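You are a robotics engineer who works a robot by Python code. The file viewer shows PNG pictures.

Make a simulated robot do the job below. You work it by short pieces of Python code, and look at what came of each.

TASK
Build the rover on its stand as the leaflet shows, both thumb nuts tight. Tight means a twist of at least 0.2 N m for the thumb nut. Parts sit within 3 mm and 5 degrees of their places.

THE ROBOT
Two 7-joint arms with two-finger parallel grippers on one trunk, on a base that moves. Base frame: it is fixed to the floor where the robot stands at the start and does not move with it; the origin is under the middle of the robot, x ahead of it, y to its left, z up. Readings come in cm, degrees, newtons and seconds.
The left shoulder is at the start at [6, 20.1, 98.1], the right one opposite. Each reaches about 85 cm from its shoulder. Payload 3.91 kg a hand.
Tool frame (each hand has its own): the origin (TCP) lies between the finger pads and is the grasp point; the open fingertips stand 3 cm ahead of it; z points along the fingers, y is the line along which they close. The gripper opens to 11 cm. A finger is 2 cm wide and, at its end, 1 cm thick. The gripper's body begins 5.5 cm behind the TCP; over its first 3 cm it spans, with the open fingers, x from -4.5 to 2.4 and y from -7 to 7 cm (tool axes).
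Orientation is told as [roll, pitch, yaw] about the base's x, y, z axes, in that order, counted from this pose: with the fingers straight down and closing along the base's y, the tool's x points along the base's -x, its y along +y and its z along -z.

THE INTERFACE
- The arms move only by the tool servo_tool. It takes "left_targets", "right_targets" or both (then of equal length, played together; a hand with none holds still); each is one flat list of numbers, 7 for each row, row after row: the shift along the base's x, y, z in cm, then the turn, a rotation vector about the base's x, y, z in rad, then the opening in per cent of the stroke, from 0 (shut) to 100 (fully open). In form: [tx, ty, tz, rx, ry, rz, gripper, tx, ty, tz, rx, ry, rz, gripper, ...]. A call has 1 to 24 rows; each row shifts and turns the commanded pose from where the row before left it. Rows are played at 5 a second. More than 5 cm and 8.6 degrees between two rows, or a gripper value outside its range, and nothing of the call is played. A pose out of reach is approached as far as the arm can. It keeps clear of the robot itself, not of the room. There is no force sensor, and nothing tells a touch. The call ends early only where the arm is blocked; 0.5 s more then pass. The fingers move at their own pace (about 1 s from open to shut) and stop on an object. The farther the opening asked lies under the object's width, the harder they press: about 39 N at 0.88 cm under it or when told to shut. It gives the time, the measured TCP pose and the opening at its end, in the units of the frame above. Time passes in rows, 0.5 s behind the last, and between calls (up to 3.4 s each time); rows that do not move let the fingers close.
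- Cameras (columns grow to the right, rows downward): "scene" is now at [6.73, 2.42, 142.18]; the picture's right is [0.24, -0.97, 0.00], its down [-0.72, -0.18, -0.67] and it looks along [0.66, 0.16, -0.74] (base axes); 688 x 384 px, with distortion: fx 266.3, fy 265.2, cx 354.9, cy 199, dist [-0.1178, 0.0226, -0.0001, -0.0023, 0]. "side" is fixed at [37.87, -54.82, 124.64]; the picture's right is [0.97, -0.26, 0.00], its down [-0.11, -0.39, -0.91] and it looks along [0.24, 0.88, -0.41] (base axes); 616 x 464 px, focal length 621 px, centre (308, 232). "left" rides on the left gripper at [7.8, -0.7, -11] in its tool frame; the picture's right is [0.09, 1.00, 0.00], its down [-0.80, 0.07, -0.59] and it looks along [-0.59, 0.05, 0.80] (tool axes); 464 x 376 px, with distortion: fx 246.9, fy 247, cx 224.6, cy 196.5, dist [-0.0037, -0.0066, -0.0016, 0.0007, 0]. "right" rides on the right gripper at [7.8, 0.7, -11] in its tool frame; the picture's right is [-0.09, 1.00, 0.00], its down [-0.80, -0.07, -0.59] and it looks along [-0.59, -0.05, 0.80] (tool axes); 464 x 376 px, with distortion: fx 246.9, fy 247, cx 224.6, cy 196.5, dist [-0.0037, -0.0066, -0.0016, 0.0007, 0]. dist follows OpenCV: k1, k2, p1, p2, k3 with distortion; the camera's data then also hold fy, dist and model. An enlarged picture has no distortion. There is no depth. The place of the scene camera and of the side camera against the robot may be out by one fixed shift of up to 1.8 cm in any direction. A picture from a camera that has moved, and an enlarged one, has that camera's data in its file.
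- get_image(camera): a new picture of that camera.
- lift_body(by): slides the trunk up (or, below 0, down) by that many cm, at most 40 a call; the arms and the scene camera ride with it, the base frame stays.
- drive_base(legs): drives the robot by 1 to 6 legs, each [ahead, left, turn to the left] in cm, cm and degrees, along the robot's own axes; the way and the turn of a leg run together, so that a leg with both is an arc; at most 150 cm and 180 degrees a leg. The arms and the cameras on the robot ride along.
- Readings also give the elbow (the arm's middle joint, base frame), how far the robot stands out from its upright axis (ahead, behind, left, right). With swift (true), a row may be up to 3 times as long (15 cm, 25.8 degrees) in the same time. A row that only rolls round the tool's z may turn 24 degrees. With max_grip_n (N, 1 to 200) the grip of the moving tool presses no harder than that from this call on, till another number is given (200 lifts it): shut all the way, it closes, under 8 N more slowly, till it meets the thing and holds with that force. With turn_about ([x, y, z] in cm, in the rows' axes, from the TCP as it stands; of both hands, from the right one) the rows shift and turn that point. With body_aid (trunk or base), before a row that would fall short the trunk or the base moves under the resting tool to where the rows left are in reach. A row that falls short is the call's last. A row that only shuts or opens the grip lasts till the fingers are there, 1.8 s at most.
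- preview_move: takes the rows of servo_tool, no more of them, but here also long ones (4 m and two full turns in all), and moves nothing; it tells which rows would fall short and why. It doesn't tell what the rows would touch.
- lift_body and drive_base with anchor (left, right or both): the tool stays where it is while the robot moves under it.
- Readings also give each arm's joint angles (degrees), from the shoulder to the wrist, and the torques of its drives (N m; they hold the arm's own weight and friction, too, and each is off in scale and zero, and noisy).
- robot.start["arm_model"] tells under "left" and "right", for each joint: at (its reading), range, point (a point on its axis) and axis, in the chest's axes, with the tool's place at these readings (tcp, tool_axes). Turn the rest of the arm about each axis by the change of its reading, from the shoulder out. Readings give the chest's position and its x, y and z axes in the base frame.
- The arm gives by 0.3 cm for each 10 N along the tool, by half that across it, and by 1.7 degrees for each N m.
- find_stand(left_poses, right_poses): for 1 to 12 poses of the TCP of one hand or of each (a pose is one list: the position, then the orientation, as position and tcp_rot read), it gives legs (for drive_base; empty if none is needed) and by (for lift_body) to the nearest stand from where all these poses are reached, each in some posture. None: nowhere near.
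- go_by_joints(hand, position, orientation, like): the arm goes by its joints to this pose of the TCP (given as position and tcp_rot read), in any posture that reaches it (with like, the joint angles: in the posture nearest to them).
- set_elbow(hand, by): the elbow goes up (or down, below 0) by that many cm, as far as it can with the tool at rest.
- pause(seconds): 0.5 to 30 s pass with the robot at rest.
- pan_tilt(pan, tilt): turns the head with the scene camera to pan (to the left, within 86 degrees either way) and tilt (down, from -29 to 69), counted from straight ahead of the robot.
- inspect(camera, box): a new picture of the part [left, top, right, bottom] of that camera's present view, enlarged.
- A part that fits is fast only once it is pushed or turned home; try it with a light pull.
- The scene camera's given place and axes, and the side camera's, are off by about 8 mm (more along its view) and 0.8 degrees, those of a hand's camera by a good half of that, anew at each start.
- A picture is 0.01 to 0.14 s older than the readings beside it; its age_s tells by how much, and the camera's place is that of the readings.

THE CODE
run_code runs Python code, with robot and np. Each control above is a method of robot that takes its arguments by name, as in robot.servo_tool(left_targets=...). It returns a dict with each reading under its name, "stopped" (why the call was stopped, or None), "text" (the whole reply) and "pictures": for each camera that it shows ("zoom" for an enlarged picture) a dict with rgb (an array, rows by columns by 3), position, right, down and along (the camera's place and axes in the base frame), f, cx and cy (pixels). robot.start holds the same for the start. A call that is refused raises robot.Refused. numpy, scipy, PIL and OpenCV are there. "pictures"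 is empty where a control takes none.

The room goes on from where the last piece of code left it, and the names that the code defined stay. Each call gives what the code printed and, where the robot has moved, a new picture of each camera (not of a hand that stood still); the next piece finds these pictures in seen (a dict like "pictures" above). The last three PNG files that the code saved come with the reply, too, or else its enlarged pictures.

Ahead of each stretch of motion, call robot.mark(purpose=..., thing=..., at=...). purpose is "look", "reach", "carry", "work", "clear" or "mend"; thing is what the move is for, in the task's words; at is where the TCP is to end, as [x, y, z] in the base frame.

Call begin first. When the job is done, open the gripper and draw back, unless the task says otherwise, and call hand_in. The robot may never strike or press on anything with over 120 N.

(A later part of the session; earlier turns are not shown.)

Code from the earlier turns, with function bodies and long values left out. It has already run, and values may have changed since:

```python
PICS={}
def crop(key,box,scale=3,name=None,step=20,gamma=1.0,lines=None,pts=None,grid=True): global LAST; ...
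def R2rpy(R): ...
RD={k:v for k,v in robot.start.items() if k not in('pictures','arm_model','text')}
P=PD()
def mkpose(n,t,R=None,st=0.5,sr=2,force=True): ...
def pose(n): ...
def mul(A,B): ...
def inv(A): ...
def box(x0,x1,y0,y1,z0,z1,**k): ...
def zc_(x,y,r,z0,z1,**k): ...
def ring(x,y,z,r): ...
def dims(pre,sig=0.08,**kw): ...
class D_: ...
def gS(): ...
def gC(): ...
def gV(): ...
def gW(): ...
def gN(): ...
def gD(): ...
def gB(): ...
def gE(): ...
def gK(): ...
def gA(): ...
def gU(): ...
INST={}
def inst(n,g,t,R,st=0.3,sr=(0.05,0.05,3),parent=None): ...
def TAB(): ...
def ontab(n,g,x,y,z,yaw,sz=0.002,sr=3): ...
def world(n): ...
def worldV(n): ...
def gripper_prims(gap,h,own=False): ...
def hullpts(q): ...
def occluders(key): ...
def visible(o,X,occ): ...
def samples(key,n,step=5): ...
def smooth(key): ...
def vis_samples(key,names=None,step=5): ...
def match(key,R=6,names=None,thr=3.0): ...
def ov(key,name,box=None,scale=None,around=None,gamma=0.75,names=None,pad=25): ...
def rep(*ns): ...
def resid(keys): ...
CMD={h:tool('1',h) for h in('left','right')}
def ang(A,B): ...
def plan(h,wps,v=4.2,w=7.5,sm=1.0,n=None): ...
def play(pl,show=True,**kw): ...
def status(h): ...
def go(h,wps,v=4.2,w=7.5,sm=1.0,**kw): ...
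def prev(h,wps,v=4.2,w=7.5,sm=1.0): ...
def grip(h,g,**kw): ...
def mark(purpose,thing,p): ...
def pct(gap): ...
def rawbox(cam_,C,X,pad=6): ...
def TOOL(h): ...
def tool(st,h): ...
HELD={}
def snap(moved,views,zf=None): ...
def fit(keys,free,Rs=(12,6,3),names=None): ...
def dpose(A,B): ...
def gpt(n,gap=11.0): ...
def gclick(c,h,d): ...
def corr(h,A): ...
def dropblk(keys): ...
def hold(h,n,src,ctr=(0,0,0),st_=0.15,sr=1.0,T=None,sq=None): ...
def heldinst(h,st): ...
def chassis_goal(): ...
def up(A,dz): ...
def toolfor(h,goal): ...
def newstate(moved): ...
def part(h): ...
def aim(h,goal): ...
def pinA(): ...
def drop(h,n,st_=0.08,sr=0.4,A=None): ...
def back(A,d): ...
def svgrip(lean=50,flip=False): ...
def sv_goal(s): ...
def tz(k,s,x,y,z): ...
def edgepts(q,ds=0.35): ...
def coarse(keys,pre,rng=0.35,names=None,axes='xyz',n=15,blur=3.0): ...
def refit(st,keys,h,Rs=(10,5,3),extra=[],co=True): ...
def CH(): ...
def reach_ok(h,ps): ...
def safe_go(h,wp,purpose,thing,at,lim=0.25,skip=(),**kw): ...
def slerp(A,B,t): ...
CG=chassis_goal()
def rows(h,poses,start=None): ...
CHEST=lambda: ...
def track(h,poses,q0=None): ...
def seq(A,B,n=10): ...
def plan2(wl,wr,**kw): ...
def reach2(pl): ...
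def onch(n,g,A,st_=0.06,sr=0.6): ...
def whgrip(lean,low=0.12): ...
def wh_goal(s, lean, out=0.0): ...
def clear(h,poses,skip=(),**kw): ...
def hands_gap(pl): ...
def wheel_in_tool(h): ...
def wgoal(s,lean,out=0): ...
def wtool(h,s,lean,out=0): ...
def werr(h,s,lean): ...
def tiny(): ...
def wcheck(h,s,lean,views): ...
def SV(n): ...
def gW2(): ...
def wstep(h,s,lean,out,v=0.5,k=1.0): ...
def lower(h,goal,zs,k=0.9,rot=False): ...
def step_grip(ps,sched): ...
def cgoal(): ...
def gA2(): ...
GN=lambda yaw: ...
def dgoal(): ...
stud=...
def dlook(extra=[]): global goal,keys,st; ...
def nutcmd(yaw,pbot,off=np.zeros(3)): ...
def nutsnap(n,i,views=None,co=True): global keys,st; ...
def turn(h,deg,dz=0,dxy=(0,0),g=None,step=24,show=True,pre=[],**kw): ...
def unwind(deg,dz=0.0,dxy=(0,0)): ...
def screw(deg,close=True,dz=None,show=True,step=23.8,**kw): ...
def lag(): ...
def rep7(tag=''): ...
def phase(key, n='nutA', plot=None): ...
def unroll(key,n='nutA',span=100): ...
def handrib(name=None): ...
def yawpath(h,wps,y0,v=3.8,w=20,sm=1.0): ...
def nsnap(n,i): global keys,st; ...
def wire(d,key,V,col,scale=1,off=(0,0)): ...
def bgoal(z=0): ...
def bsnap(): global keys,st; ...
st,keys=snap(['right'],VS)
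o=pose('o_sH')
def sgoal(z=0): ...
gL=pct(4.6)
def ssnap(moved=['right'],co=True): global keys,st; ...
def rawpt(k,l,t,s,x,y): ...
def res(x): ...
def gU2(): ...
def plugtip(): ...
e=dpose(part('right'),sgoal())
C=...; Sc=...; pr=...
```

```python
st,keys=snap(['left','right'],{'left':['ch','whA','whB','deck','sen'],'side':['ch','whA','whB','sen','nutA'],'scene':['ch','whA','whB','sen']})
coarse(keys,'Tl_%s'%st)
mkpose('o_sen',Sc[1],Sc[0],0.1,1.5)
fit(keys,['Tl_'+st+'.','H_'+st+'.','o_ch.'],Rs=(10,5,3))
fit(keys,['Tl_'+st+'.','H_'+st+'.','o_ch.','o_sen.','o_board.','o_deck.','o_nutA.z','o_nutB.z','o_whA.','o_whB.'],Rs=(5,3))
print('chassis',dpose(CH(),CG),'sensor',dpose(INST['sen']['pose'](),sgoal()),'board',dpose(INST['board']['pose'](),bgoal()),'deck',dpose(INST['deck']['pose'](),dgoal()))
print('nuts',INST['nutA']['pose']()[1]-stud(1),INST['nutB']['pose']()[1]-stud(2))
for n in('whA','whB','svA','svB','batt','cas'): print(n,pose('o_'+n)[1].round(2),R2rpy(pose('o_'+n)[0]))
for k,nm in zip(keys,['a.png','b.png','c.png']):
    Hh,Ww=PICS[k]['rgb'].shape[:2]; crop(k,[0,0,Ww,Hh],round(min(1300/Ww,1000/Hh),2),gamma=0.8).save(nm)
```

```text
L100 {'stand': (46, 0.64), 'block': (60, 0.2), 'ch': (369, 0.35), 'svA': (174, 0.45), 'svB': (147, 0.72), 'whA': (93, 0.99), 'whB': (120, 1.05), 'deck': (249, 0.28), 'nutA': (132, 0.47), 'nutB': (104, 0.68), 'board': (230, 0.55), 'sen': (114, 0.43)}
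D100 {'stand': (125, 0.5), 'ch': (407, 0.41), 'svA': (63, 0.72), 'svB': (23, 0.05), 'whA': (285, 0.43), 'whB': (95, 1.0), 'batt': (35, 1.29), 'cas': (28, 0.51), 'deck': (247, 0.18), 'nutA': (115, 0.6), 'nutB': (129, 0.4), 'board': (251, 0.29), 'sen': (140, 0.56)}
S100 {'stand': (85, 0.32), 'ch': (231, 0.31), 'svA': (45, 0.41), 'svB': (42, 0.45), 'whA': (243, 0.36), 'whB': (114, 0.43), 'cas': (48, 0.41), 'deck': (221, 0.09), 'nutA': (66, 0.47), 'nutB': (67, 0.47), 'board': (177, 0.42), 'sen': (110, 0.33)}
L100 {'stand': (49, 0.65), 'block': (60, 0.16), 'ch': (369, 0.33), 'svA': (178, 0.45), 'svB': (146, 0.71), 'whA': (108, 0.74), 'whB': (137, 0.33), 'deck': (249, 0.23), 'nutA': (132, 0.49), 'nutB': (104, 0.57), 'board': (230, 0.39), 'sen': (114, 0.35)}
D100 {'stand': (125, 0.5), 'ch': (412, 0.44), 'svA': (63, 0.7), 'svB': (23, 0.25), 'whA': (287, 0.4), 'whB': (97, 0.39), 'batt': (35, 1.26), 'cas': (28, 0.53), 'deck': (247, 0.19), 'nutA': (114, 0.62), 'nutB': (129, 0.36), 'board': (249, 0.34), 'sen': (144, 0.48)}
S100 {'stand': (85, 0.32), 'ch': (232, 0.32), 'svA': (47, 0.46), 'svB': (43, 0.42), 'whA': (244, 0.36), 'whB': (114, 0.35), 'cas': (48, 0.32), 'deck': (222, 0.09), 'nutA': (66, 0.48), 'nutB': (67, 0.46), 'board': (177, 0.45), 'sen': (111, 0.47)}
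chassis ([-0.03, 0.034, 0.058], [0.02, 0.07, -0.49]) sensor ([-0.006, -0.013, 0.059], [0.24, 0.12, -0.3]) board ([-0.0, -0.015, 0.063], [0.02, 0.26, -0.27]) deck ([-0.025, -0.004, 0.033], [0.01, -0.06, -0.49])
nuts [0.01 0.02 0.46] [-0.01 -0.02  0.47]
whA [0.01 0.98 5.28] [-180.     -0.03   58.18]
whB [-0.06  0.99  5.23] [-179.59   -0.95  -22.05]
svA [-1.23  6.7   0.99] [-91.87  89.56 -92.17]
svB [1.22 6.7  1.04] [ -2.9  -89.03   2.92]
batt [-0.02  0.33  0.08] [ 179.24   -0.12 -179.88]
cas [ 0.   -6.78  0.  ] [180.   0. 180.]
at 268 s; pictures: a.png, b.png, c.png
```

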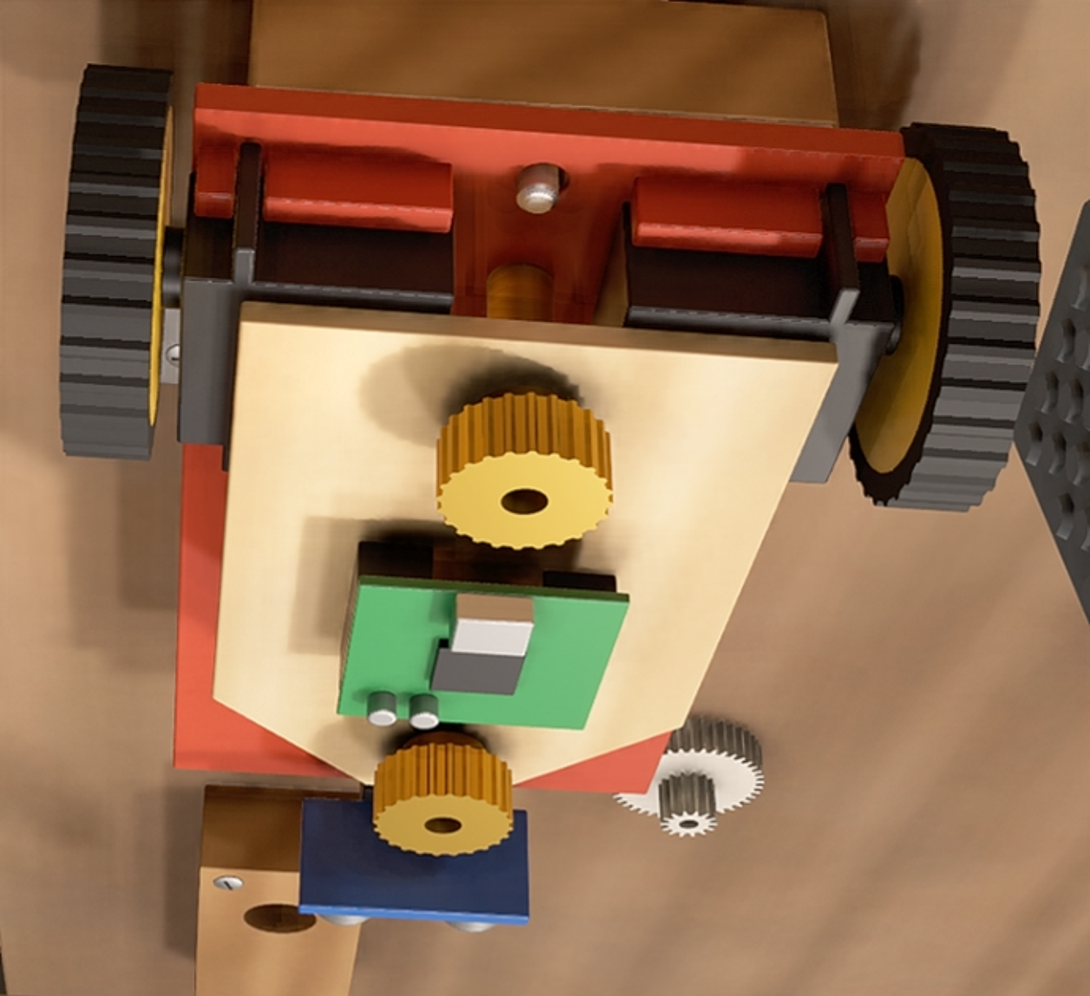

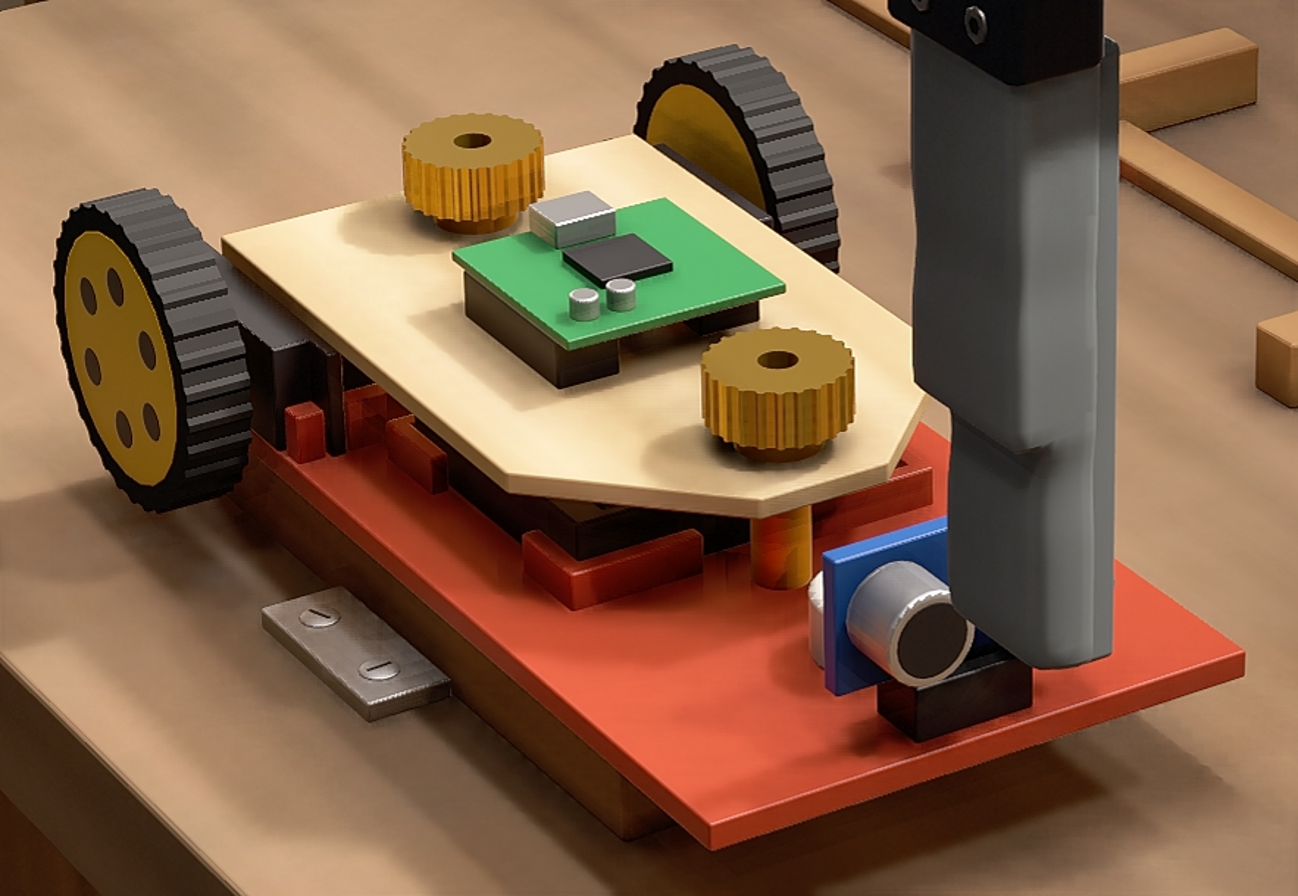

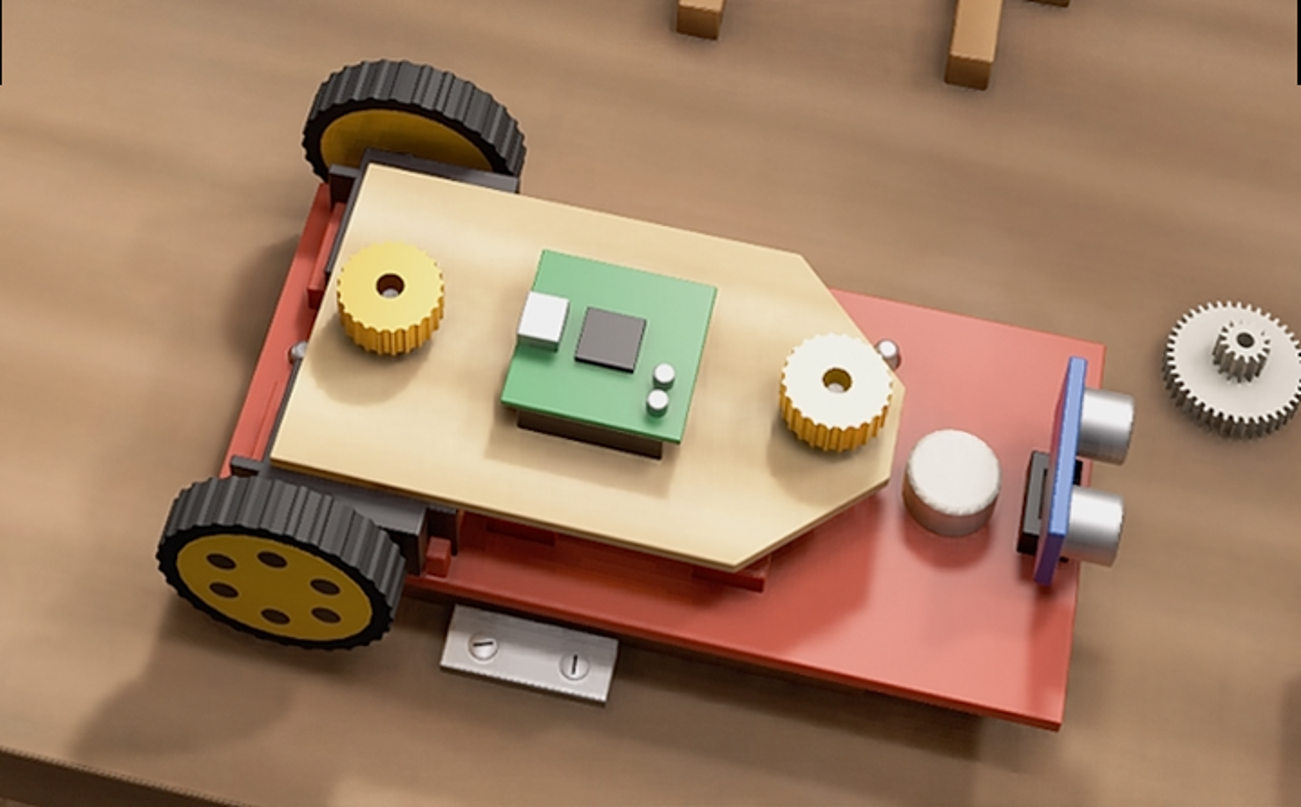

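Request:
hand_in()

```text
Handed in.
```

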